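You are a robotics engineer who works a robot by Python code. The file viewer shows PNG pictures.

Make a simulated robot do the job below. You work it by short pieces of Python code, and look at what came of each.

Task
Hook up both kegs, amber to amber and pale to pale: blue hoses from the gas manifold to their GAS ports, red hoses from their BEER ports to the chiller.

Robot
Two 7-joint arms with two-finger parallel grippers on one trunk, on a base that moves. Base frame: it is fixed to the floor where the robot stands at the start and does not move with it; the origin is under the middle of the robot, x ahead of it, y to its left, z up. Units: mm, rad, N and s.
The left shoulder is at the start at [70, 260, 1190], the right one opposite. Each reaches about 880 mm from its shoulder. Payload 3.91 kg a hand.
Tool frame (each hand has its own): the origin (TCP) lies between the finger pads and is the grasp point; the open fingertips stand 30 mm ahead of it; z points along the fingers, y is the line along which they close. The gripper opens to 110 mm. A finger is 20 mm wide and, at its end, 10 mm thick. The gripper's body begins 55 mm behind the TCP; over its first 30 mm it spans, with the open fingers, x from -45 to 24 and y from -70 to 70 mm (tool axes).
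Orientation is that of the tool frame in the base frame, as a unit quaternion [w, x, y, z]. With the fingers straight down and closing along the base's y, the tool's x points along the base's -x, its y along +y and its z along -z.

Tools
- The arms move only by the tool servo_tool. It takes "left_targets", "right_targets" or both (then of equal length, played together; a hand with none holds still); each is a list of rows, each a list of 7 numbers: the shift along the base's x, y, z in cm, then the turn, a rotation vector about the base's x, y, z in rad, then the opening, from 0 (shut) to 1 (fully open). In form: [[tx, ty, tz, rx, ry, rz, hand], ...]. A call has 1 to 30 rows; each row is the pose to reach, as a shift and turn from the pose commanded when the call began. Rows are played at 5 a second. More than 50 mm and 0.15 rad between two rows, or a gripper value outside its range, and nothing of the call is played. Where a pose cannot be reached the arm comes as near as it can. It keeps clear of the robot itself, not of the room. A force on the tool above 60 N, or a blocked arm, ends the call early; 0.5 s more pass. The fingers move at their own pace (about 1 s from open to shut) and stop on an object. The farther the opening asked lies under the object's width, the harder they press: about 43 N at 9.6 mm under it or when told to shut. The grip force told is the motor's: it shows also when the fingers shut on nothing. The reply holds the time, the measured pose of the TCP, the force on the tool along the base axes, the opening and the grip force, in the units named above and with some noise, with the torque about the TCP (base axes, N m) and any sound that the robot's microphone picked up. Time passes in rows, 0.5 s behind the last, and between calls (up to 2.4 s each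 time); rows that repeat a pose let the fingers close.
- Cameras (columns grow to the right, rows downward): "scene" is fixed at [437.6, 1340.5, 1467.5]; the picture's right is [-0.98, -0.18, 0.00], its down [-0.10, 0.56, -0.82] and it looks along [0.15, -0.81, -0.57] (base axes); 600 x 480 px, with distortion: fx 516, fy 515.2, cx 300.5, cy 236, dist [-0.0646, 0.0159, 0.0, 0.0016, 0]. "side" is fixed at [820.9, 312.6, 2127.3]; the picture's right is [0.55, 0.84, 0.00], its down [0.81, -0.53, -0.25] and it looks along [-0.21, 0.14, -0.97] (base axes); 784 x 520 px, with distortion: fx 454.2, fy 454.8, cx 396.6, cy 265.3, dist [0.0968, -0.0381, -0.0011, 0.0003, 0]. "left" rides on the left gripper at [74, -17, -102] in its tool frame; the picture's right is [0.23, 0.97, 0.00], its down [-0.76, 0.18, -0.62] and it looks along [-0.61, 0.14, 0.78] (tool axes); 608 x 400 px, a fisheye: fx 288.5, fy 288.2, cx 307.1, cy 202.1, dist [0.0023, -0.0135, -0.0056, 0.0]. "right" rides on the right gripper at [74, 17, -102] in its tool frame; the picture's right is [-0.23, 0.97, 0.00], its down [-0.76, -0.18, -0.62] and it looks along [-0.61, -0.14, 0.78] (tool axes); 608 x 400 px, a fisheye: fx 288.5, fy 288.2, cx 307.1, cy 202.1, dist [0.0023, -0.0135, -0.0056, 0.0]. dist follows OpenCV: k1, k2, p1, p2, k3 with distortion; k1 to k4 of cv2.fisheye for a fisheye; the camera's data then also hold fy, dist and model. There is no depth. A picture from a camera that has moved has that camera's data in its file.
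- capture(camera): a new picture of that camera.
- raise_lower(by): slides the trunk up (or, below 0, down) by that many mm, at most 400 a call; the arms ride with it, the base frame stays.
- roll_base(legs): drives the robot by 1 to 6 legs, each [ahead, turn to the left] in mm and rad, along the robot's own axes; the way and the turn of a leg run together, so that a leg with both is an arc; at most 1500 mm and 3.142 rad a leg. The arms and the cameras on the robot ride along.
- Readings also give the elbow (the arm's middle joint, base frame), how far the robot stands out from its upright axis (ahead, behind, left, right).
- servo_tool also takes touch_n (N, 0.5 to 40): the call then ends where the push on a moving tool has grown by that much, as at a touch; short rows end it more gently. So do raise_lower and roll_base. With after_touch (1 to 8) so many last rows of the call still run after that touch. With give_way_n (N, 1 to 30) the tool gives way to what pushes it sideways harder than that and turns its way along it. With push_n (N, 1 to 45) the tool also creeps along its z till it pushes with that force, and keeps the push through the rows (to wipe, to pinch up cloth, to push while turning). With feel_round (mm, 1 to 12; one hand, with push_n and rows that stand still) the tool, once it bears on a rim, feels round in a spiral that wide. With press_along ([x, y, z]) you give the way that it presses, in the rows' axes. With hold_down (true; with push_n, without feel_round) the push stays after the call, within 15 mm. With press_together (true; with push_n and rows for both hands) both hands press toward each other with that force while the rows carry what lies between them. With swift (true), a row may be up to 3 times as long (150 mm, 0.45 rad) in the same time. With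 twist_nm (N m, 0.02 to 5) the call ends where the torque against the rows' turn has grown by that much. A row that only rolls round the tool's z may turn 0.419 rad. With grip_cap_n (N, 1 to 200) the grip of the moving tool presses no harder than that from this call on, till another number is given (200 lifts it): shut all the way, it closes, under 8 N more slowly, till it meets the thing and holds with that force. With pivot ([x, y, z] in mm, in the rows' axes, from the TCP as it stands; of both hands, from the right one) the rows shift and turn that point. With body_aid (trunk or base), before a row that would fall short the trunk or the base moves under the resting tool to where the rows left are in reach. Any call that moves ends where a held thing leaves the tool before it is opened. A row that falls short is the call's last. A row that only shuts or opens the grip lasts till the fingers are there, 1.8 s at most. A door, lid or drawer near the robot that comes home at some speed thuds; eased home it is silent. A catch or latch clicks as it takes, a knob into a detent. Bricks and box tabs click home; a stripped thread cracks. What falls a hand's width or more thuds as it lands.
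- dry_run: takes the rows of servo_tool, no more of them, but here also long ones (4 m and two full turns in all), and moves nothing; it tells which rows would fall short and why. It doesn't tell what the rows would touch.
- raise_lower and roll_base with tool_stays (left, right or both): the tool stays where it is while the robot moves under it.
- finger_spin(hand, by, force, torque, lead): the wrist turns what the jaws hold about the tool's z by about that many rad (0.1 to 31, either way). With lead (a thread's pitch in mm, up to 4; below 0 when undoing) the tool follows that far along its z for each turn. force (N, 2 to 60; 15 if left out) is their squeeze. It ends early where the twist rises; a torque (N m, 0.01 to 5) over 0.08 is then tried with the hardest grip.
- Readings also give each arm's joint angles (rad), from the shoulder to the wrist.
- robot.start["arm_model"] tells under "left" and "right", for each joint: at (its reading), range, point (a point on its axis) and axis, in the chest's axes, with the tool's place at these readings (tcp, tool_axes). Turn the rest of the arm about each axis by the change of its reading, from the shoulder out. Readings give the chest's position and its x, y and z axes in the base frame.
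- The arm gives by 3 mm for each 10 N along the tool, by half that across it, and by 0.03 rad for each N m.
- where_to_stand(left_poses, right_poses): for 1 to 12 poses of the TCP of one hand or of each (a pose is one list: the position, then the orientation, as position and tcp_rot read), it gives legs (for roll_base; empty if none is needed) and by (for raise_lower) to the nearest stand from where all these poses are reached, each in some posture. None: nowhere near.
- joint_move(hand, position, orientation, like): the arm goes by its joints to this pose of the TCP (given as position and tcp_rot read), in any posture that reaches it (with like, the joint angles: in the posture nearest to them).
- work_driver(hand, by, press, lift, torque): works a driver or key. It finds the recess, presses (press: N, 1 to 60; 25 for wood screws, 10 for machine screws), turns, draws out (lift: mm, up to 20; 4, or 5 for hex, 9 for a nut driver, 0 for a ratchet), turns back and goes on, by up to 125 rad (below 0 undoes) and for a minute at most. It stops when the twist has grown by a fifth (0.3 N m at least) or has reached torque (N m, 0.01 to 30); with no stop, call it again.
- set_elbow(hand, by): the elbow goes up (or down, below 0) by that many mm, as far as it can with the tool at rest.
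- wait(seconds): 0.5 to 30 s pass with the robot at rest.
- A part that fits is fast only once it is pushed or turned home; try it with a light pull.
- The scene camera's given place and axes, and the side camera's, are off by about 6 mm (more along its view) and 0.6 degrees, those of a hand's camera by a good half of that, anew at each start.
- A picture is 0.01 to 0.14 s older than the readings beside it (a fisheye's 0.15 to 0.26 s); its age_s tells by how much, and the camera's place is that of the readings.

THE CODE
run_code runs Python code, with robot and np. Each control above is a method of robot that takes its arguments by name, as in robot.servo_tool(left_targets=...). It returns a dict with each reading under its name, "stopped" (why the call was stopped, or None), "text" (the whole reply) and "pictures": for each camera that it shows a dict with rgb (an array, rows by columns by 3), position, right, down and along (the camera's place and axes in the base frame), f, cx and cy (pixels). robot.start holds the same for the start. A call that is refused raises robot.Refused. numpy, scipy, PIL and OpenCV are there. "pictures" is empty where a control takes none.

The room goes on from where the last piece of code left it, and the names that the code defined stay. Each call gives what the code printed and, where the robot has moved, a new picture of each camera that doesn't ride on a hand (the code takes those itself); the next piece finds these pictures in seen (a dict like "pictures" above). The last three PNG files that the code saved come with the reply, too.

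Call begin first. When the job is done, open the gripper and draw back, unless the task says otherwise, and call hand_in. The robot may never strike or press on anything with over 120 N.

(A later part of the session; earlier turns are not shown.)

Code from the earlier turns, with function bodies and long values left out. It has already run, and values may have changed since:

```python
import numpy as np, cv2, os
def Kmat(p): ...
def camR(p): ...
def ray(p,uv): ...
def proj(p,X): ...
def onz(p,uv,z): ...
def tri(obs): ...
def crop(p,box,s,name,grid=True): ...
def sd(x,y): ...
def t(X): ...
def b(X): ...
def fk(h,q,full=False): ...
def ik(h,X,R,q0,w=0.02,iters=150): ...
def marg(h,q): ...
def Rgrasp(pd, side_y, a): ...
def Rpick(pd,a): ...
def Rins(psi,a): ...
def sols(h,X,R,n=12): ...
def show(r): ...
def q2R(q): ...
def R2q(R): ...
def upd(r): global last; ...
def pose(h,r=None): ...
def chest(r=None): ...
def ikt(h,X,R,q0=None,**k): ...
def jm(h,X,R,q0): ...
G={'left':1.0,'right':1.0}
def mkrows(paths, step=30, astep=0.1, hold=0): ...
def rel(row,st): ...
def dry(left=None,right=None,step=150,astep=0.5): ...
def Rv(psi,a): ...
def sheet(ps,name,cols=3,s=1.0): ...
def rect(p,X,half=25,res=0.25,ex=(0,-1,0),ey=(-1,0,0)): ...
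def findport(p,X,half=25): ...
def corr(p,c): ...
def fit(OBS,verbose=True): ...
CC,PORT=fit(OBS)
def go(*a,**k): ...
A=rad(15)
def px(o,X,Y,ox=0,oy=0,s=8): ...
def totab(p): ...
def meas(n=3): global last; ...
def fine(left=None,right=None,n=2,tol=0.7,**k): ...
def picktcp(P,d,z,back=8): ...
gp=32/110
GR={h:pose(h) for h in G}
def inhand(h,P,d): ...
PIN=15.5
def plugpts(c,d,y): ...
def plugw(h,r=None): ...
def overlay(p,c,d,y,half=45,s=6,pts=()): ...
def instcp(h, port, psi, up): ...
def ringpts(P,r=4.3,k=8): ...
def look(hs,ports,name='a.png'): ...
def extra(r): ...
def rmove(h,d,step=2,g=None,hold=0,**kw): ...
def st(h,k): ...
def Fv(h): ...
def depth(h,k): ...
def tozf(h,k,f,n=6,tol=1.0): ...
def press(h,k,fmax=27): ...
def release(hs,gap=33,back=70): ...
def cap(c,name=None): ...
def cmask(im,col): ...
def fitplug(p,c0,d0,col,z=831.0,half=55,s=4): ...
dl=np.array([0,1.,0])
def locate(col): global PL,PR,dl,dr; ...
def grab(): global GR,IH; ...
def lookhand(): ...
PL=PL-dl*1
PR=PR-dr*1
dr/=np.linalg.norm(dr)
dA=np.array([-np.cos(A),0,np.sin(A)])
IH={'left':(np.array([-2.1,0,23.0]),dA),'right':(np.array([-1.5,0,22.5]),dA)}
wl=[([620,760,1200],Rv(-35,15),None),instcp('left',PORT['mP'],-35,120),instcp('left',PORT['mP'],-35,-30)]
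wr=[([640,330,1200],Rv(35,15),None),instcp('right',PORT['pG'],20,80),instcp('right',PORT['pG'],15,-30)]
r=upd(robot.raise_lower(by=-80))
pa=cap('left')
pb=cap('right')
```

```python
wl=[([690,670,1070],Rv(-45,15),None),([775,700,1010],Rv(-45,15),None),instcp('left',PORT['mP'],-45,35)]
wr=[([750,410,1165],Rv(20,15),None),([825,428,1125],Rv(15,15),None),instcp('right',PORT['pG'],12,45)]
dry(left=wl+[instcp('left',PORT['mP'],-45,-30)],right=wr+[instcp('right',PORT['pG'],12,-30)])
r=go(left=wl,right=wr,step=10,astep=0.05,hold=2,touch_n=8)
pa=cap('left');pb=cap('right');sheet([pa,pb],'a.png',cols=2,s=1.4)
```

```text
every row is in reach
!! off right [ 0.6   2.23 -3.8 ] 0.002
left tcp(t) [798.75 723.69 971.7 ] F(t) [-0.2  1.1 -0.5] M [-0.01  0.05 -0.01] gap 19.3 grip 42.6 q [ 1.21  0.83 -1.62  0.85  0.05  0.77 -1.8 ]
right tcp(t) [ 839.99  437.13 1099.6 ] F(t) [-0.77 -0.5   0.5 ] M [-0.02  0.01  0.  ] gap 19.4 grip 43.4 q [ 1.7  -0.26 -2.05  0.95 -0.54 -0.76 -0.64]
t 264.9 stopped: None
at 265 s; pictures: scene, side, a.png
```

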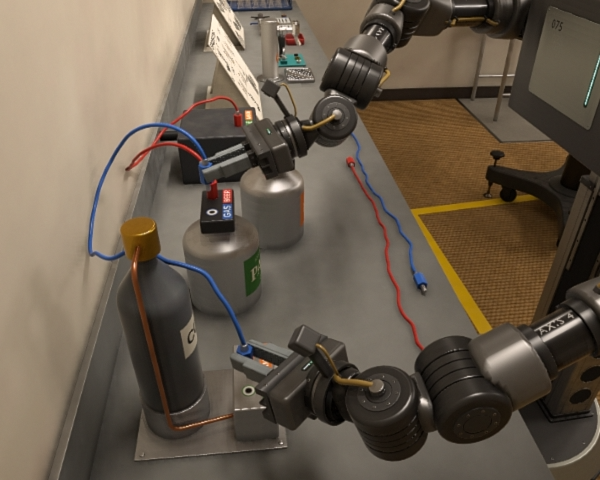

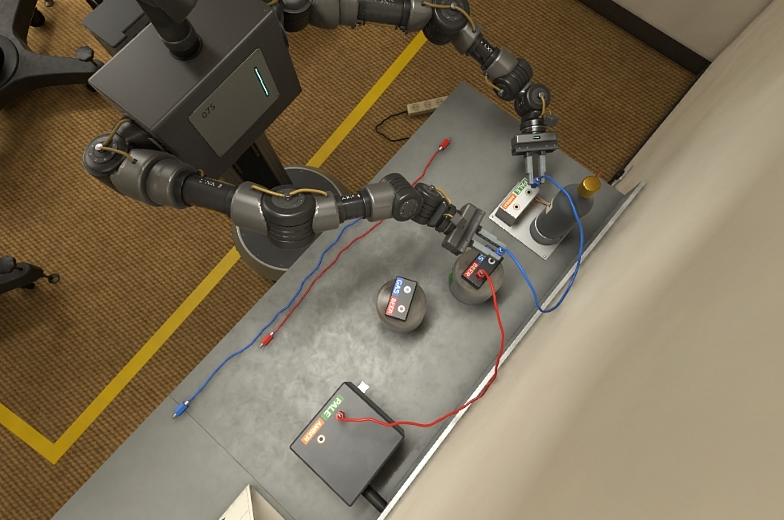

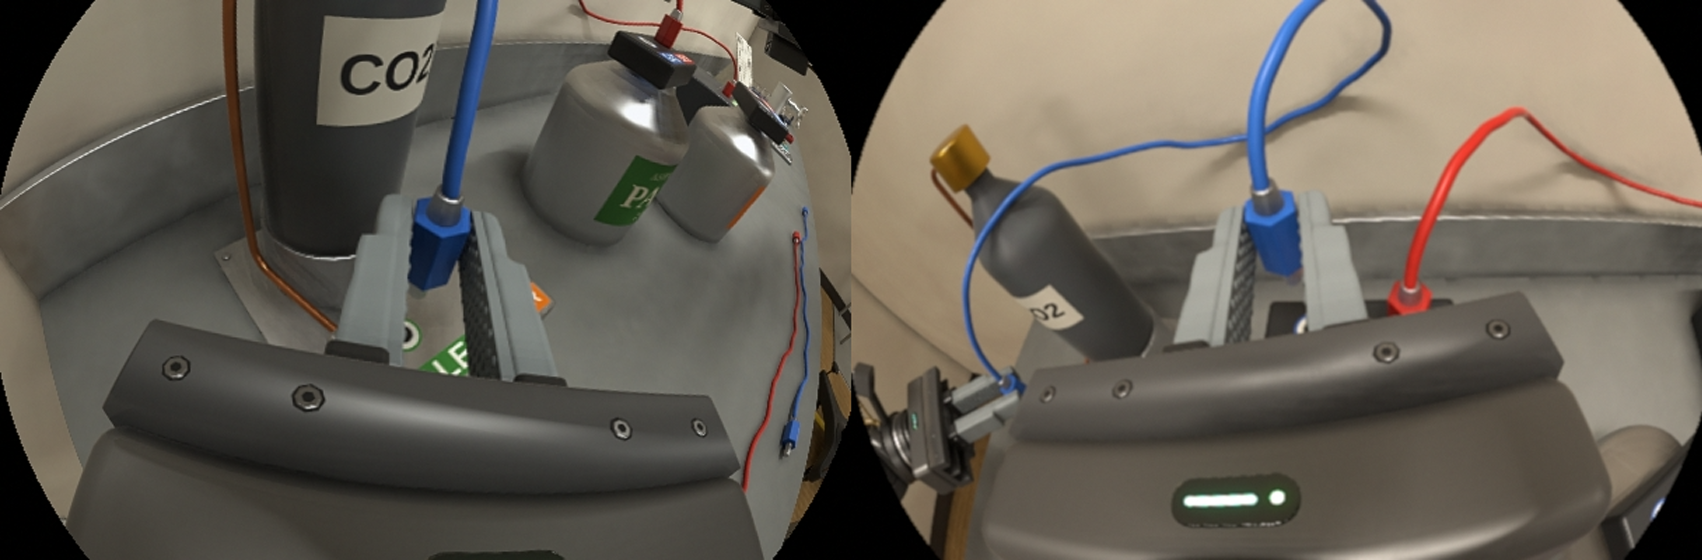

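```python
def look(hs,ports,name='a.png'):
    ims=[]
    for h,k in zip(hs,ports):
        p=cap(h);c,d,y=plugw(h);print(h,'tip-port',c+d*(15+PIN)-PORT[k],'dir',d)
        ims.append(overlay(p,c,d,y,half=66,s=6,pts=[x for kk in PORT for x in ringpts(PORT[kk]) if np.linalg.norm(PORT[kk]-c)<100]))
    sheet(ims,name,cols=len(ims))
r=go(left=instcp('left',PORT['mP'],-45,12),right=instcp('right',PORT['pG'],12,12),step=5,hold=2,touch_n=5)
look(['left','right'],['mP','pG'])
```

```text
left tcp(t) [797.  724.1 949.4] F(t) [-0.95 -0.04  0.2 ] M [ 0.   -0.01  0.03] gap 19.3 grip 42.7 q [ 1.17  0.8  -1.6   0.78  0.07  0.81 -1.81]
right tcp(t) [ 839.99  433.9  1072.7 ] F(t) [-0.07  0.12 -0.2 ] M [0.03 0.03 0.01] gap 19.4 grip 42.6 q [ 1.65 -0.26 -2.06  0.95 -0.49 -0.79 -0.67]
t 267.0 stopped: None
left tip-port [-0.41  0.27 12.28] dir [-0. -0. -1.]
right tip-port [ 0.58 -0.85 14.31] dir [-0.  0. -1.]
at 267 s; pictures: scene, side, a.png
```

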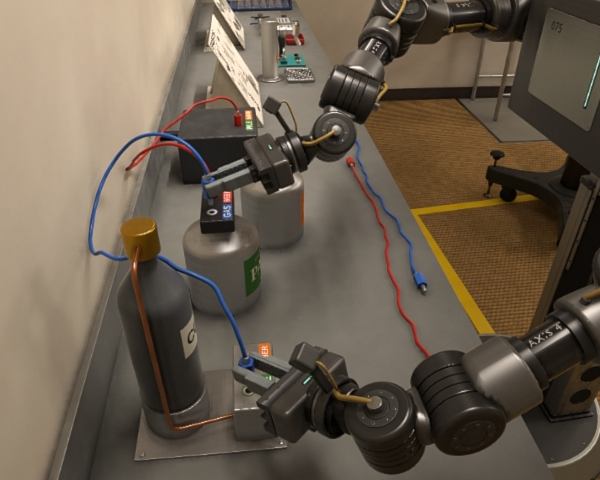

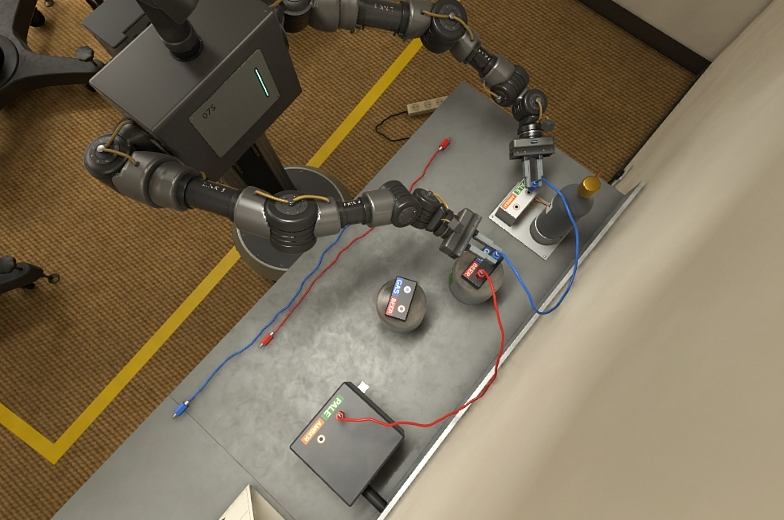

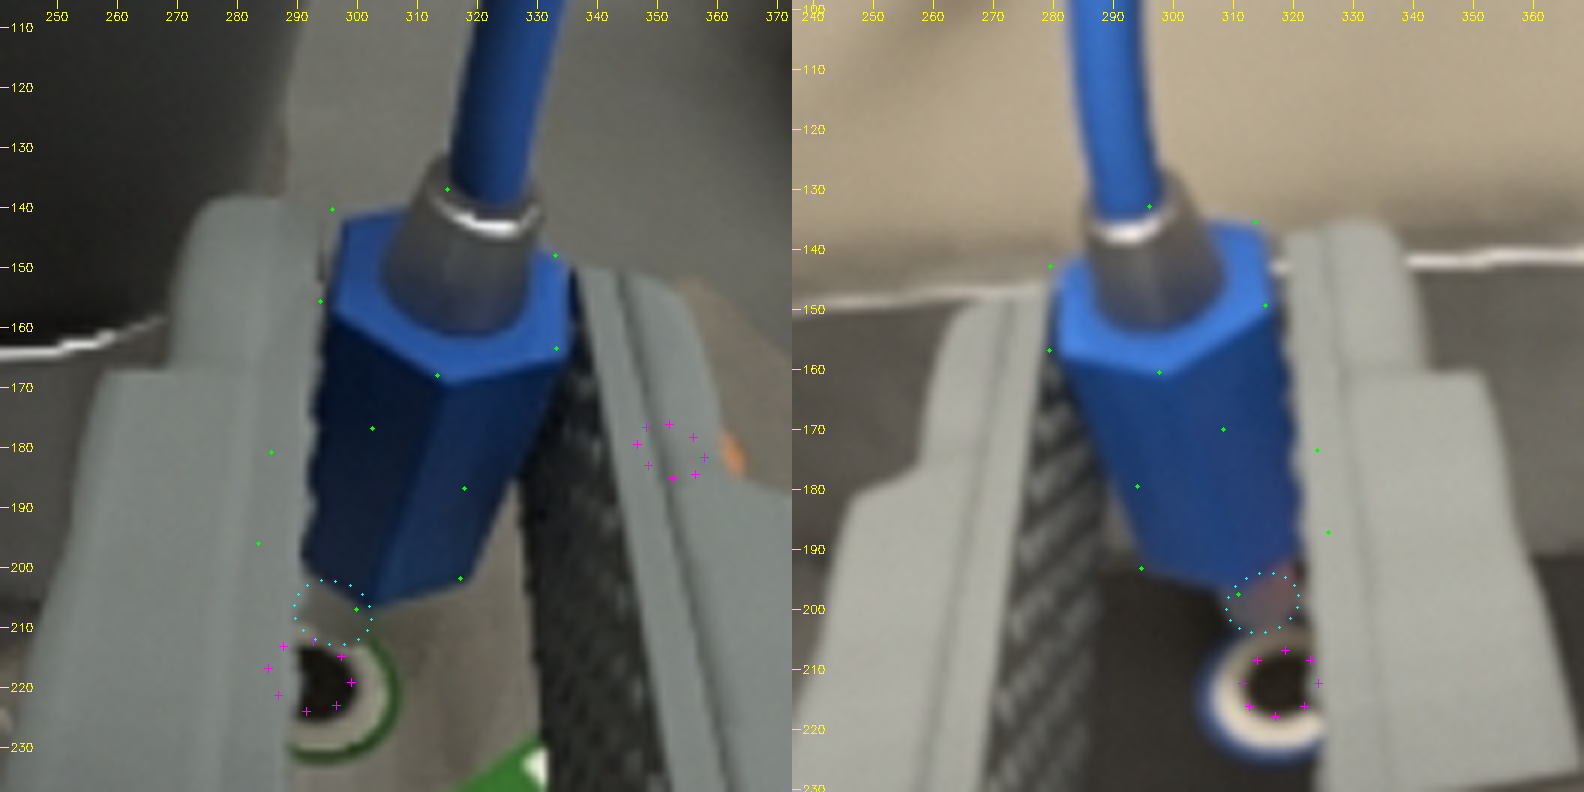

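```python
def insert(h,k,dxy):
    rmove(h,[dxy[0],dxy[1],-7],hold=1);st(h,k)
    rmove(h,[0,0,-12],step=1,touch_n=4,hold=2);st(h,k)
    ok=press(h,k)
    if ok:
        tozf(h,k,-4,n=5);tozf(h,k,10,n=2,tol=3);tozf(h,k,2,n=3,tol=1.5)
    print('==',k,'snapped' if ok else 'NO SNAP');return ok
if insert('left','mP',(0.8,0.3)): insert('right','pG',(-1.2,0.4))
look(['left','right'],['mP','pG'])
```

```text
left tip-port [0.89 1.27 5.39] F [0.54 0.78 0.5 ] M [-0.01  0.03  0.02] gap 19.3
>> ["stopped in row 14 (left hand): the force on the tool changed by as much as was asked; the commanded pose now lies on the row's line, as far along as the tool got"]
left tip-port [-0.21  1.13 -5.08] F [-0.61 -0.66  2.3 ] M [-0.09 -0.01  0.  ] gap 19.3
left tip-port [-0.58  1.04 -7.52] F [-2.14  0.52  3.4 ] M [-0.06 -0.01 -0.03] gap 19.3
left tip-port [  0.18   1.16 -10.83] F [-1.81 -1.56  5.6 ] M [-0.14 -0.07 -0.03] gap 19.3
left tip-port [  0.51   1.78 -11.01] F [ 2.25 -0.13 11.5 ] M [-0.17 -0.26 -0.01] gap 19.3
left tip-port [ -1.16  -0.   -11.87] F [-2.96 -0.5  13.3 ] M [-0.2  -0.15 -0.03] gap 19.3
left tip-port [ -1.27   0.01 -12.21] F [-0.39 -0.62 14.7 ] M [-0.21 -0.22 -0.04] gap 19.3
>> ['heard: snap']
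left tip-port [  0.36   0.27 -15.35] F [-0.28  2.27 13.6 ] M [-0.15 -0.17  0.01] gap 19.3
left tip-port [  0.43   0.39 -15.39] F [-1.59  0.25 19.  ] M [-0.22 -0.15 -0.01] gap 19.3
left tip-port [ -0.93   0.48 -16.81] F [ 1.89  1.12 -5.7 ] M [ 0.09  0.07 -0.02] gap 19.3
left tip-port [ -0.81   0.42 -16.83] F [ 2.52 -0.63  9.5 ] M [-0.09 -0.19  0.01] gap 19.3
left tip-port [ -0.85   0.46 -16.86] F [ 0.19 -1.51  3.4 ] M [-0.1  -0.09 -0.05] gap 19.3
== mP snapped
right tip-port [-2.87 -0.53  8.54] F [-0.77  0.22 -0.5 ] M [-0.01  0.   -0.02] gap 19.4
>> ["stopped in row 12 (right hand): the force on the tool changed by as much as was asked; the commanded pose now lies on the row's line, as far along as the tool got"]
right tip-port [-2.67 -0.96 -0.49] F [1.1 0.2 0.9] M [ 0.03 -0.05  0.03] gap 19.4
right tip-port [-1.48 -0.72 -2.83] F [3.87 1.48 1.9 ] M [ 0.11 -0.16 -0.02] gap 19.4
right tip-port [-1.14 -0.49 -7.78] F [ 0.23 -1.    3.1 ] M [ 0.04 -0.11  0.  ] gap 19.4
right tip-port [-0.64 -1.18 -8.22] F [1.62 0.57 6.3 ] M [ 0.03 -0.21 -0.01] gap 19.4
right tip-port [-1.59  0.23 -9.22] F [-1.54 -1.01 11.2 ] M [ 0.03 -0.19 -0.02] gap 19.4
right tip-port [ -0.95   0.03 -10.96] F [-0.33 -1.15 13.6 ] M [ 0.03 -0.3  -0.01] gap 19.4
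>> ['heard: snap']
right tip-port [ -1.14  -1.07 -15.83] F [-0.47 -0.9  11.8 ] M [ 0.02 -0.25 -0.01] gap 19.4
right tip-port [ -1.24  -0.97 -15.92] F [ 0.02 -1.36 13.8 ] M [-0.01 -0.29  0.  ] gap 19.4
right tip-port [ -1.25  -1.03 -16.06] F [ 0.7   0.63 18.7 ] M [ 0.04 -0.33  0.01] gap 19.4
right tip-port [ -2.11  -0.56 -14.65] F [-1.1 -0.2 -3.8] M [-0.01  0.12 -0.02] gap 19.4
right tip-port [ -1.41  -0.96 -15.52] F [ 1.25 -1.09  7.9 ] M [ 0.02 -0.2   0.  ] gap 19.4
right tip-port [ -1.38  -1.02 -15.52] F [-0.14 -0.48  2.4 ] M [ 0.02 -0.13 -0.03] gap 19.4
== pG snapped
left tip-port [ -0.9    0.56 -16.87] dir [ 0.01 -0.01 -1.  ]
right tip-port [ -1.38  -1.02 -15.52] dir [ 0.  0. -1.]
at 323 s; pictures: scene, side, a.png
```

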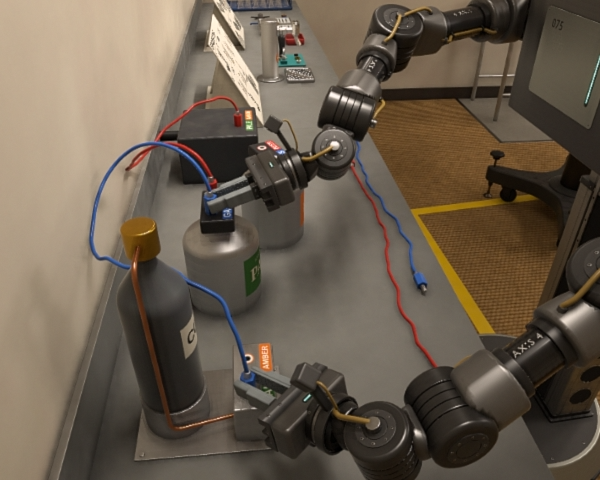

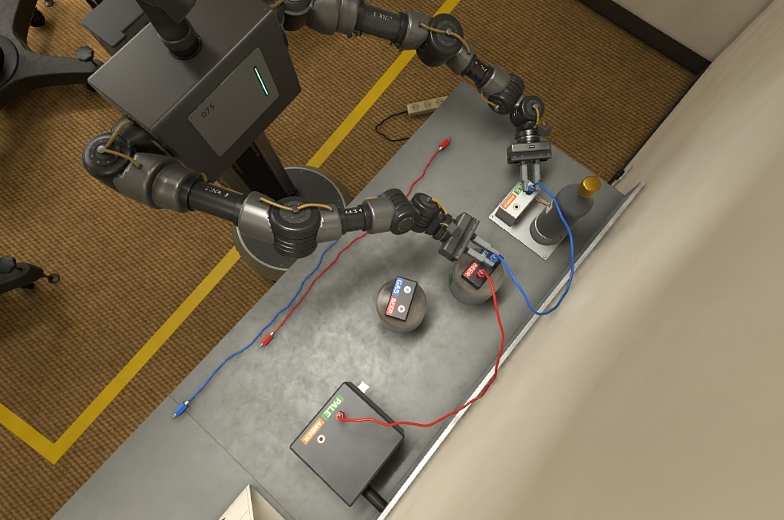

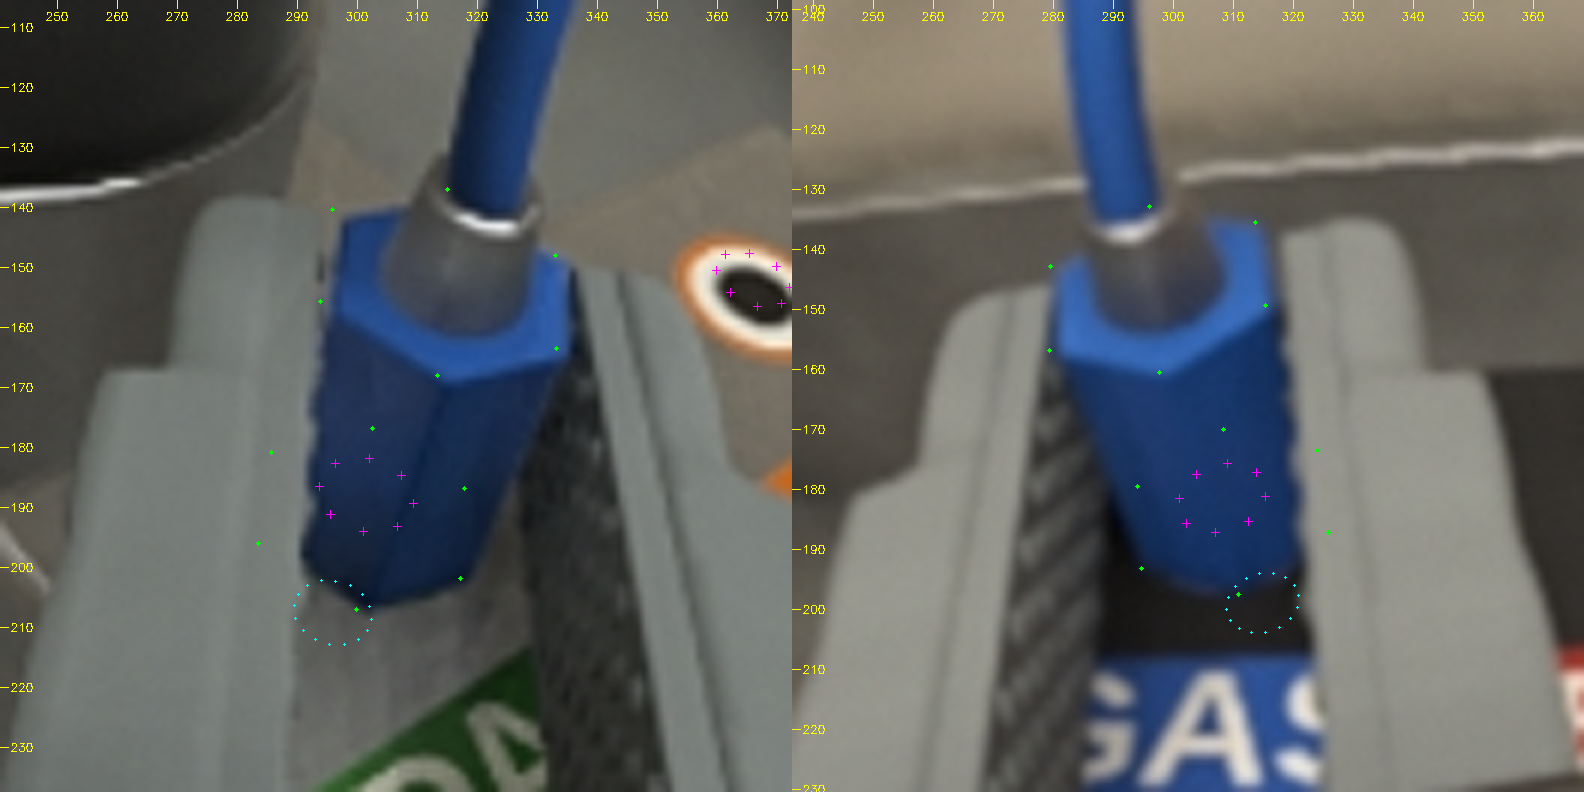

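```python
r=release(['left','right'],gap=29,back=75)
pa=cap('left');pb=cap('right');sheet([pa,pb],'a.png',cols=2,s=1.2)
r=go(left=([650,760,1060],Rv(-40,20),gp),right=([690,380,1140],Rv(20,20),gp),step=18,hold=1,quiet=True)
r=upd(robot.raise_lower(by=80));show(r)
PL=np.array([479,424,831.]);PR=np.array([479,-360,831.]);dl=np.array([0,1.,0]);dr=np.array([0,-1.,0])
wl=[([580,620,1130],Rv(-45,30),gp),([520,480,1030],Rpick(dl,A),gp),(picktcp(PL,dl,895),Rpick(dl,A),gp)]
wr=[([600,-60,1180],Rv(35,25),gp),([520,-320,1030],Rpick(dr,A),gp),(picktcp(PR,dr,895),Rpick(dr,A),gp)]
dry(left=wl+[(picktcp(PL,dl,850),None,None)],right=wr+[(picktcp(PR,dr,850),None,None)])
```

```text
!! off right [ 0.91  1.71 -2.6 ] 0.002
left tcp(t) [746.92 776.85 947.1 ] F(t) [-0.48 -0.59 -1.3 ] M [-0.05 -0.04  0.01] gap 29.5 grip 0.1 q [ 1.1   0.94 -1.58  0.86  0.13  0.87 -1.81]
right tcp(t) [ 768.03  420.96 1068.4 ] F(t) [ 0.19 -0.78 -0.2 ] M [0.01 0.   0.03] gap 29.4 grip 0.1 q [ 1.59 -0.12 -1.87  1.32 -0.61 -1.12 -0.69]
t 329.3 stopped: None
left tcp(t) [ 648.23  761.88 1140.5 ] F(t) [ 0.45 -0.24 -0.5 ] M [ 0.02 -0.01  0.02] gap 32.7 grip 0.0 q [ 1.38  1.39 -1.63  1.65 -0.17  0.43 -1.8 ]
right tcp(t) [ 689.06  379.22 1219.4 ] F(t) [ 0.41 -0.02  0.  ] M [-0.02  0.01 -0.02] gap 32.6 grip 0.1 q [ 1.58  0.05 -1.42  1.75 -1.28 -1.15 -0.46]
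t 333.7 stopped: None
every row is in reach
at 334 s; pictures: scene, side, a.png
```

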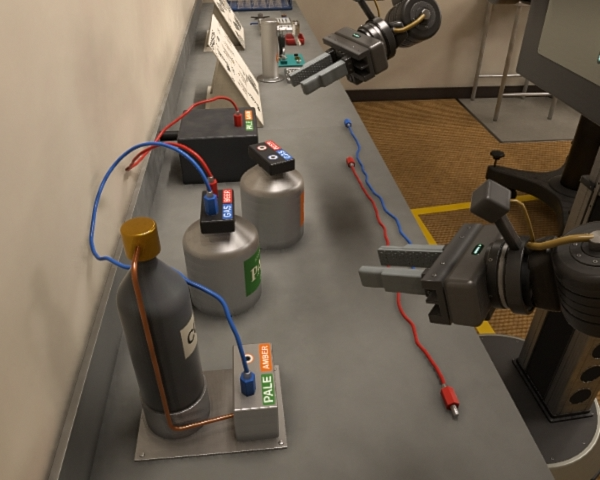

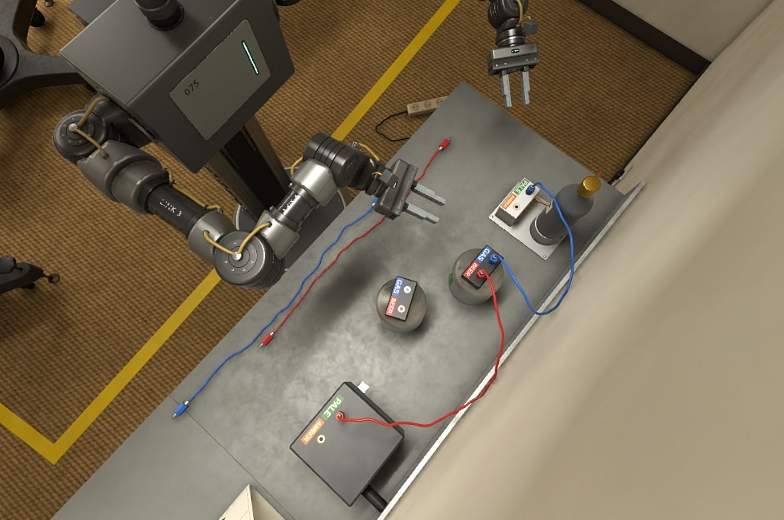

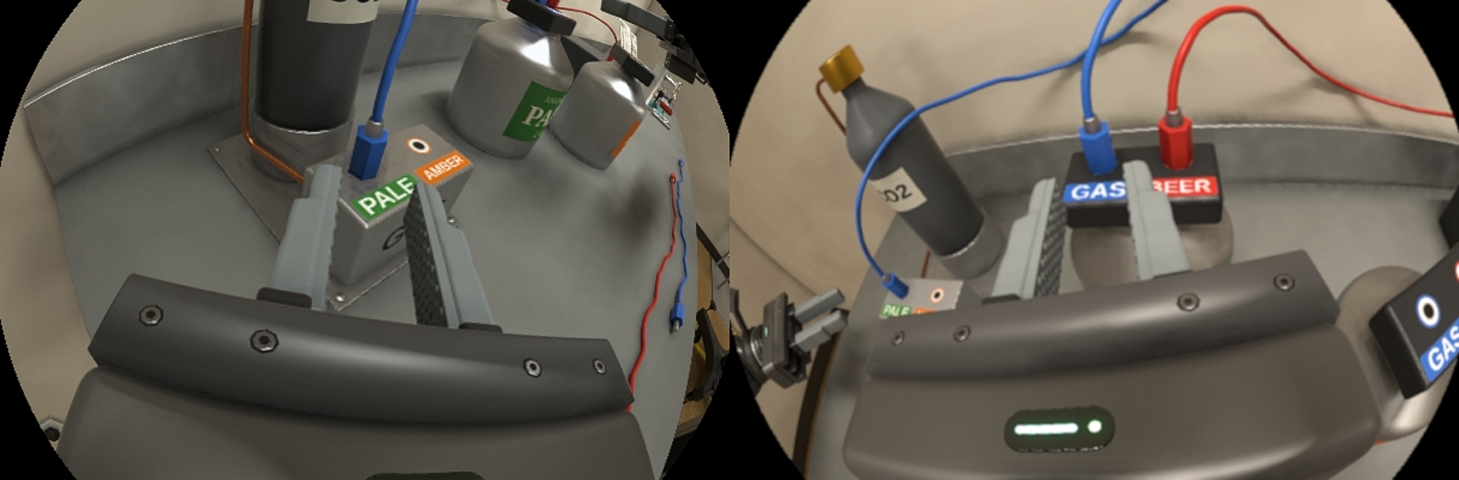

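```python
r=go(left=wl,right=wr,step=22,astep=0.09,hold=3)
locate('blue')
```

```text
left tcp(t) [479.09 415.29 895.5 ] F(t) [-0.42 -0.71 -0.1 ] M [-0.02 -0.05  0.01] gap 32.7 grip 0.1 q [ 1.5  -0.01 -2.21  1.78 -1.22 -0.15 -1.39]
right tcp(t) [ 479.91 -353.    894.7 ] F(t) [-0.24 -1.18 -0.1 ] M [ 0.   -0.02 -0.01] gap 32.6 grip 0.0 q [ 1.37  1.29 -2.02  1.5  -0.99 -0.26 -2.88]
t 345.0 stopped: None
fit [479.11 426.31 831.  ] [0.02 1.   0.  ] bias -0.7 rms 1.0
fit [ 478.89 -361.71  831.  ] [ 0.02 -1.    0.  ] bias -1.48 rms 0.87
at 345 s; pictures: scene, side, a.png, b.png
```

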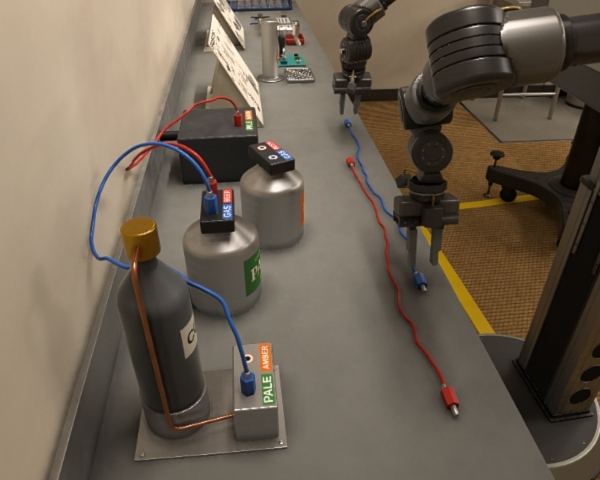

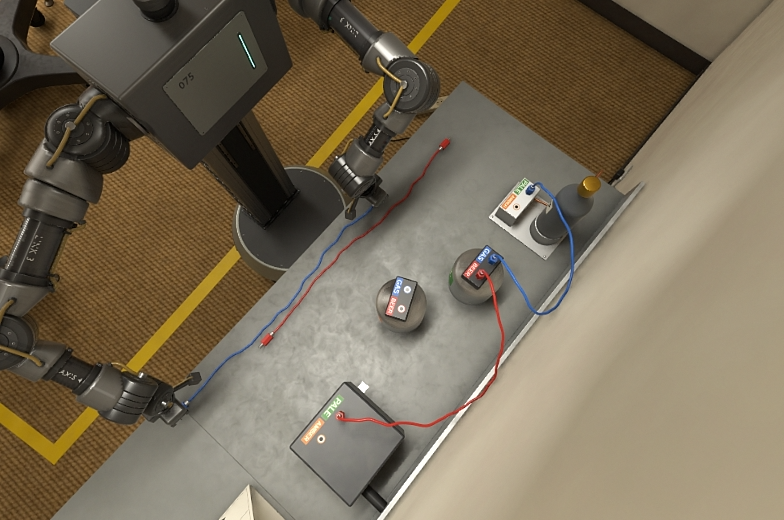

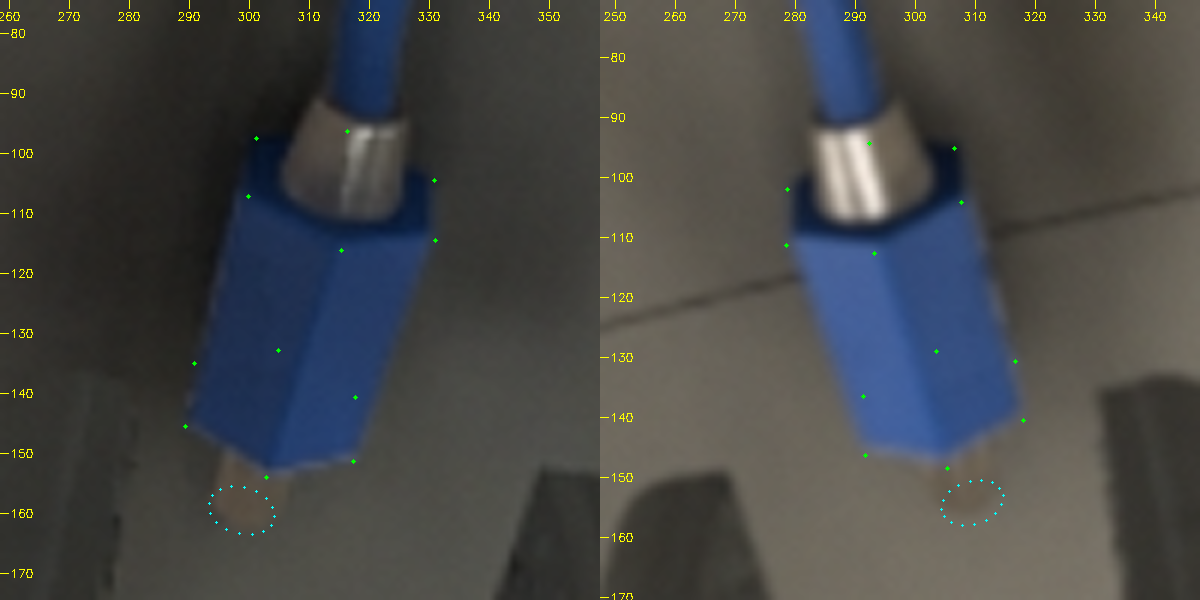

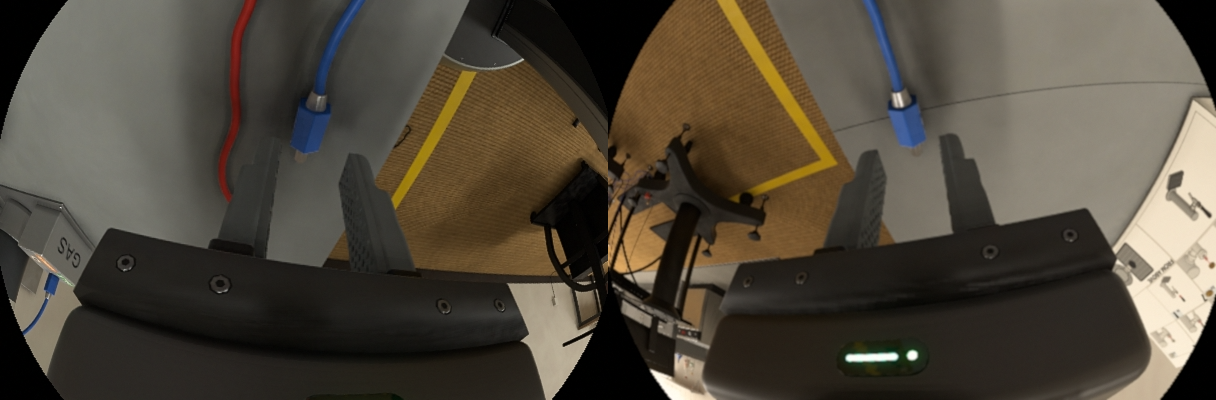

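```python
PL=PL-dl*1;PR=PR-dr*1
if grab():
    IH={'left':(np.array([-2.1,0,23.0]),dA),'right':(np.array([-1.5,0,22.5]),dA)}
    lookhand()
```

```text
>> ["stopped in row 12 (left hand): the force on the tool changed by as much as was asked; the commanded pose now lies on the row's line, as far along as the tool got"]
left touch at [480.41 418.76 851.3 ] True
>> ["stopped in row 13 (right hand): the force on the tool changed by as much as was asked; the commanded pose now lies on the row's line, as far along as the tool got"]
right touch at [ 478.19 -353.55  851.2 ] True
left tcp(t) [480.49 417.59 852.2 ] F(t) [-1.24  0.05 -0.3 ] M [-0.01  0.01  0.02] gap 19.3 grip 43.0 q [ 1.41 -0.02 -2.26  1.67 -1.17 -0.2  -1.48]
right tcp(t) [ 478.63 -355.24  852.3 ] F(t) [0.06 0.19 0.5 ] M [-0.01  0.02  0.  ] gap 19.5 grip 42.4 q [ 1.26  1.23 -2.04  1.41 -0.87 -0.25 -2.89]
t 356.0 stopped: None
{'left': (array([-1.88,  0.  , 22.48]), array([-0.97,  0.  ,  0.26])), 'right': (array([ 0.24,  0.  , 21.99]), array([-0.97,  0.  ,  0.26]))}
at 358 s; pictures: scene, side, a.png
```

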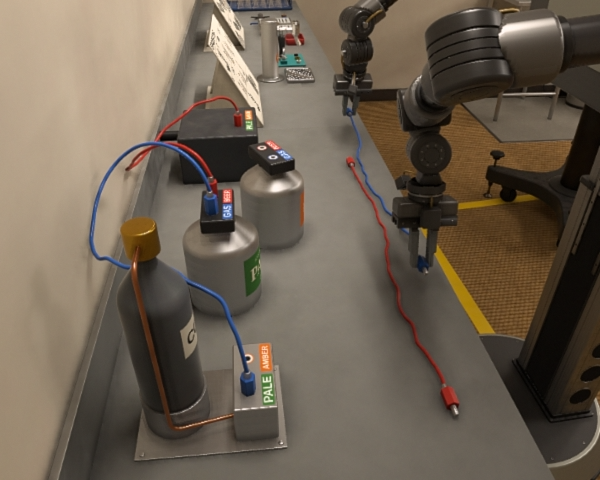

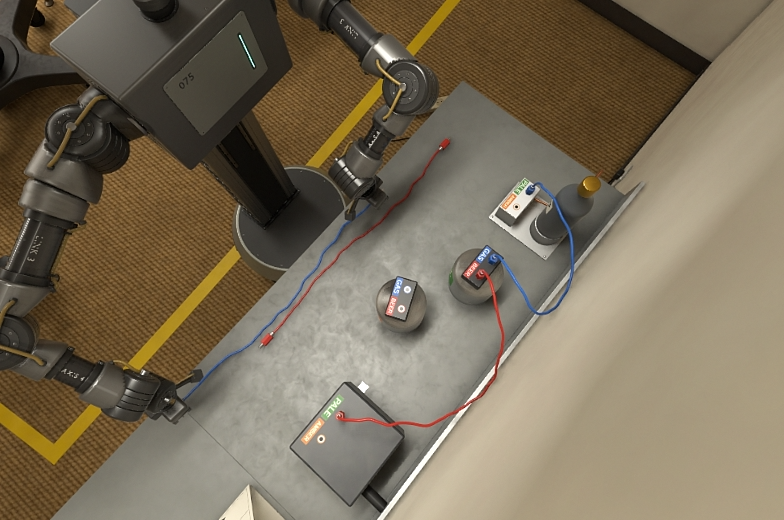

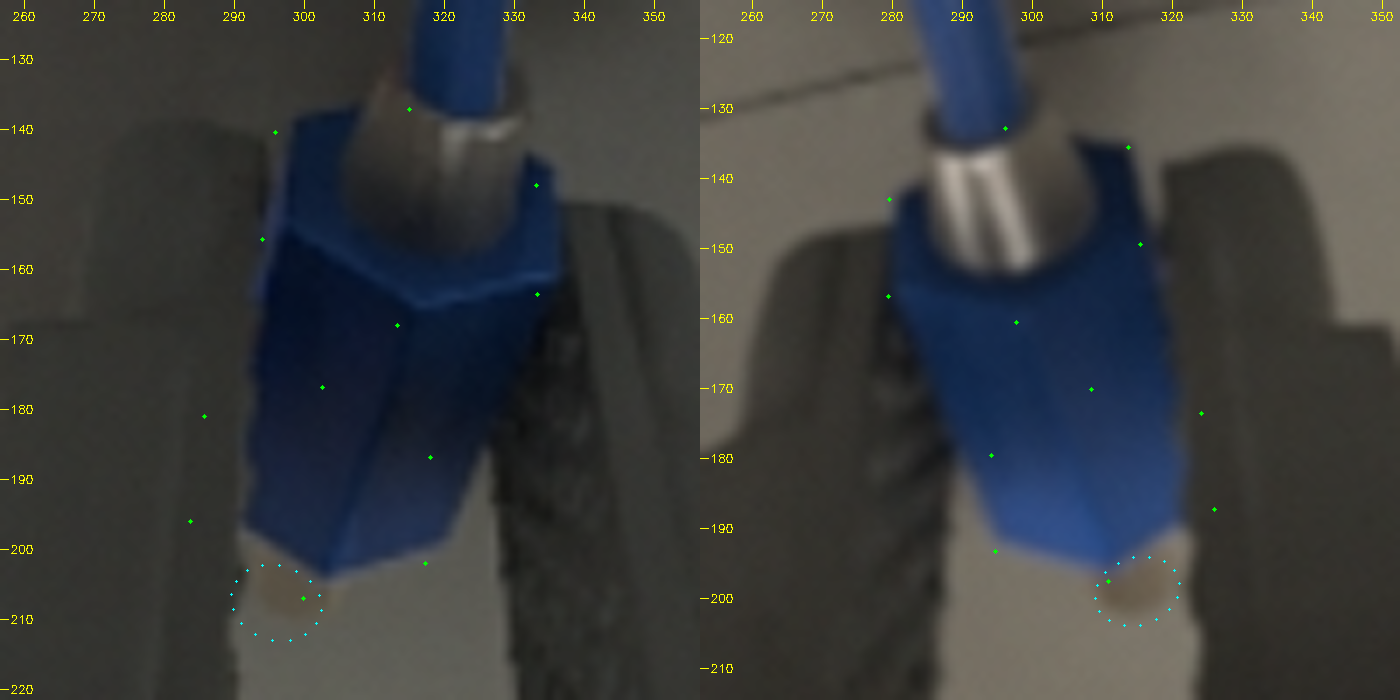

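```python
IH={'left':(np.array([-0.3,0,22.6]),dA),'right':(np.array([-0.9,0,22.3]),dA)}
wl=[([500,400,1000],None,None),([570,480,1160],Rv(-45,15),None),([590,690,1080],Rv(-40,15),None)]
wr=[([500,-335,1000],None,None),([570,-130,1160],Rv(45,15),None),([560,200,1150],Rv(55,15),None)]
dry(left=wl+[instcp('left',PORT['mA'],-30,40),instcp('left',PORT['mA'],-30,-30)],right=wr+[instcp('right',PORT['aG'],55,40),instcp('right',PORT['aG'],55,-30)])
r=go(left=wl,right=wr,step=16,astep=0.07,hold=3)
pa=cap('left');pb=cap('right');sheet([pa,pb],'a.png',cols=2,s=1.2)
```

```text
every row is in reach
left tcp(t) [ 590.45  689.1  1080.7 ] F(t) [-0.96  0.28 -0.4 ] M [0.   0.04 0.01] gap 19.3 grip 43.4 q [ 1.11  1.38 -1.75  1.87  0.25  0.24 -1.91]
right tcp(t) [ 558.66  201.95 1150.9 ] F(t) [ 0.35 -0.94 -0.5 ] M [-0.04  0.03  0.01] gap 19.5 grip 42.8 q [ 1.41  0.9  -1.98  2.35  0.28 -0.54 -1.93]
t 370.5 stopped: None
at 371 s; pictures: scene, side, a.png
```

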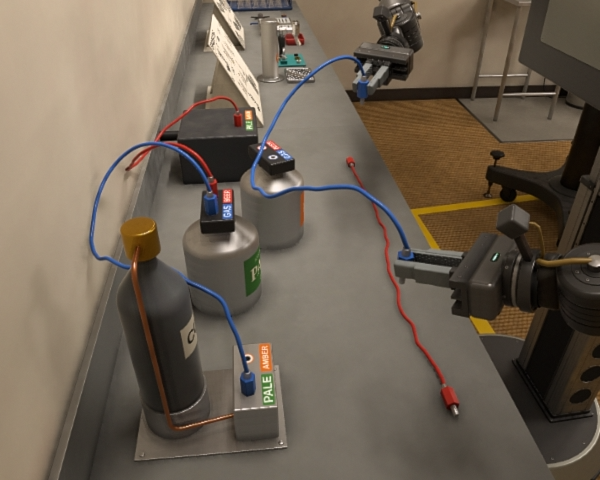

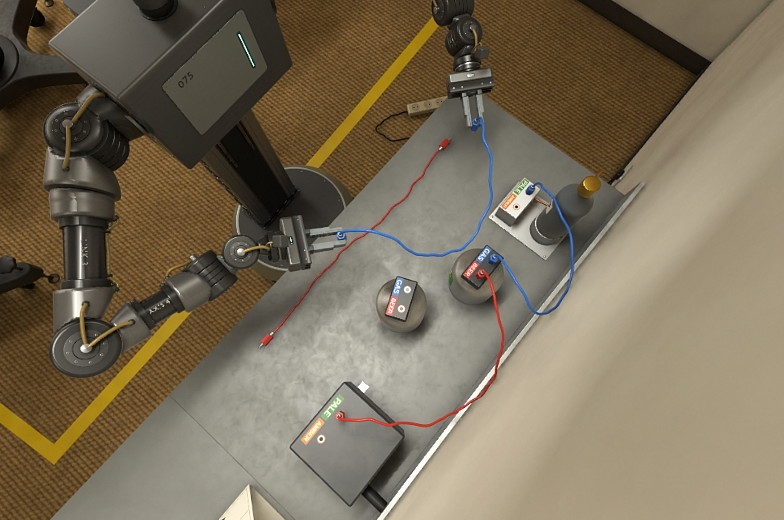

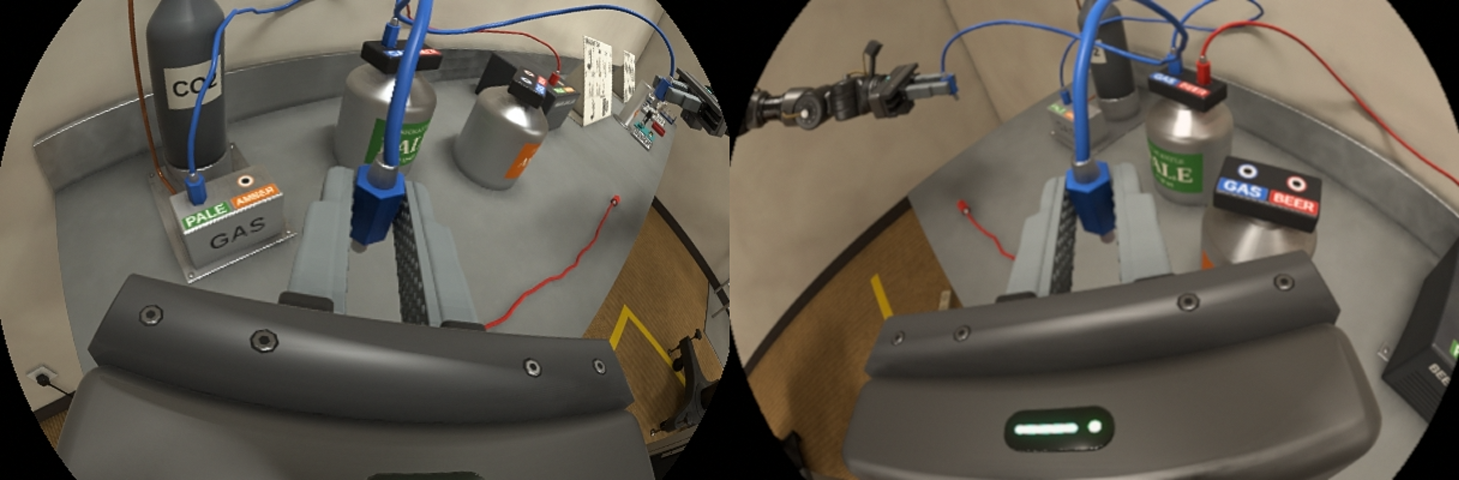

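```python
wl=[([610,680,1170],Rv(-40,15),None),([740,670,1130],Rv(-40,15),None),([750,670,1040],Rv(-35,15),None)]
wr=[([590,210,1270],Rv(40,15),None),([730,235,1260],Rv(30,15),None),([735,237,1190],Rv(30,15),None)]
dry(left=wl,right=wr)
r=go(left=wl,right=wr,step=12,astep=0.06,hold=3)
pa=cap('left');pb=cap('right');sheet([pa,pb],'a.png',cols=2,s=1.4)
```

```text
every row is in reach
left tcp(t) [ 750.59  668.64 1038.3 ] F(t) [0.72 0.31 0.2 ] M [ 0.    0.04 -0.01] gap 19.3 grip 43.6 q [ 1.12  0.98 -1.67  1.36  0.2   0.24 -1.8 ]
right tcp(t) [ 736.7   236.68 1189.5 ] F(t) [ 0.04  0.51 -0.2 ] M [-0.03  0.    0.03] gap 19.5 grip 42.9 q [ 1.74  0.52 -2.12  1.92  0.09 -0.83 -1.28]
t 378.2 stopped: None
at 378 s; pictures: scene, side, a.png
```

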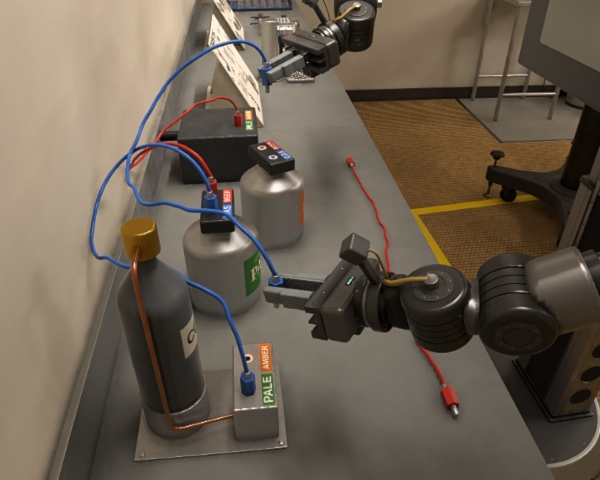

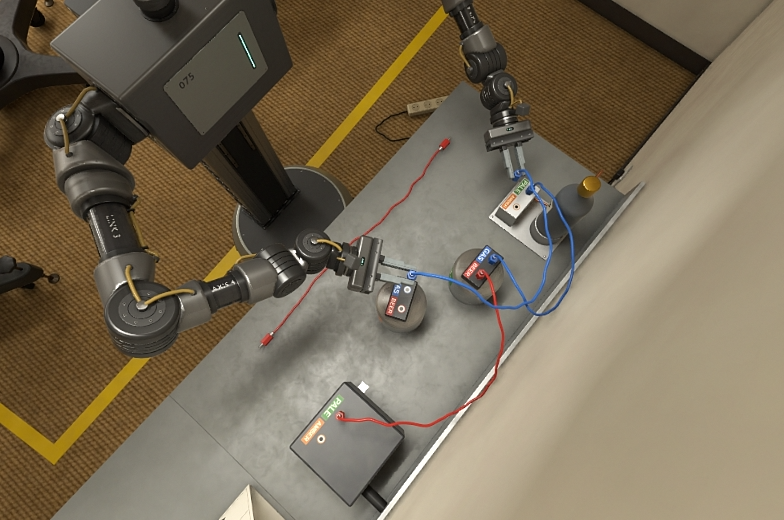

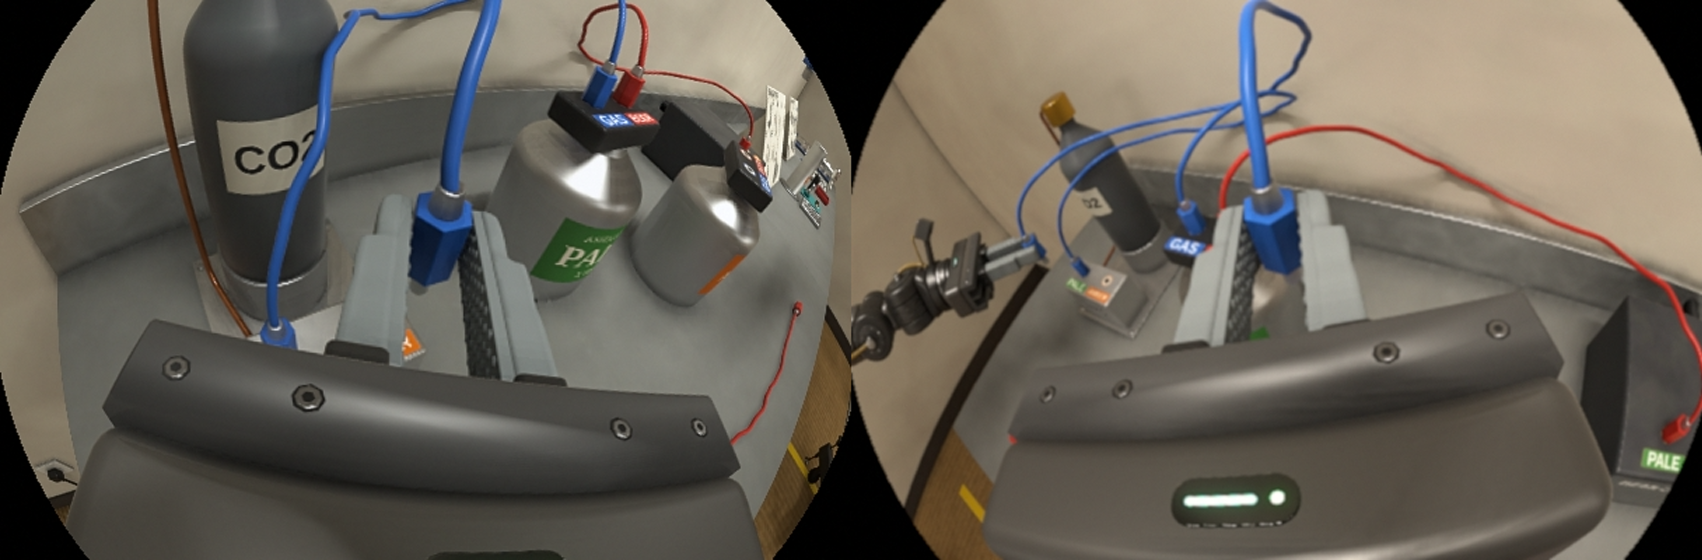

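```python
wl=[instcp('left',PORT['mA']+[-25,0,0],-22,50),instcp('left',PORT['mA'],-22,35),instcp('left',PORT['mA'],-22,12)]
wr=[instcp('right',PORT['aG'],28,80),instcp('right',PORT['aG'],28,45),instcp('right',PORT['aG'],28,12)]
dry(left=wl+[instcp('left',PORT['mA'],-22,-30)],right=wr+[instcp('right',PORT['aG'],28,-30)])
r=go(left=wl,right=wr,step=5,astep=0.04,hold=2,touch_n=6)
look(['left','right'],['mA','aG'])
```

```text
every row is in reach
left tcp(t) [790.25 660.35 947.9 ] F(t) [ 0.22 -0.69  0.6 ] M [ 0.03  0.01 -0.01] gap 19.3 grip 43.0 q [ 0.95  0.74 -1.62  1.07  0.36  0.09 -1.77]
right tcp(t) [ 727.15  235.7  1069.  ] F(t) [ 0.06  0.19 -0.3 ] M [-0.01  0.01 -0.01] gap 19.5 grip 43.1 q [ 1.4   0.47 -2.15  1.78  0.53 -0.85 -1.7 ]
t 383.9 stopped: None
left tip-port [-2.26  1.34 12.63] dir [-0.  0. -1.]
right tip-port [-2.21 -0.01 11.75] dir [ 0.  0. -1.]
at 384 s; pictures: scene, side, a.png
```

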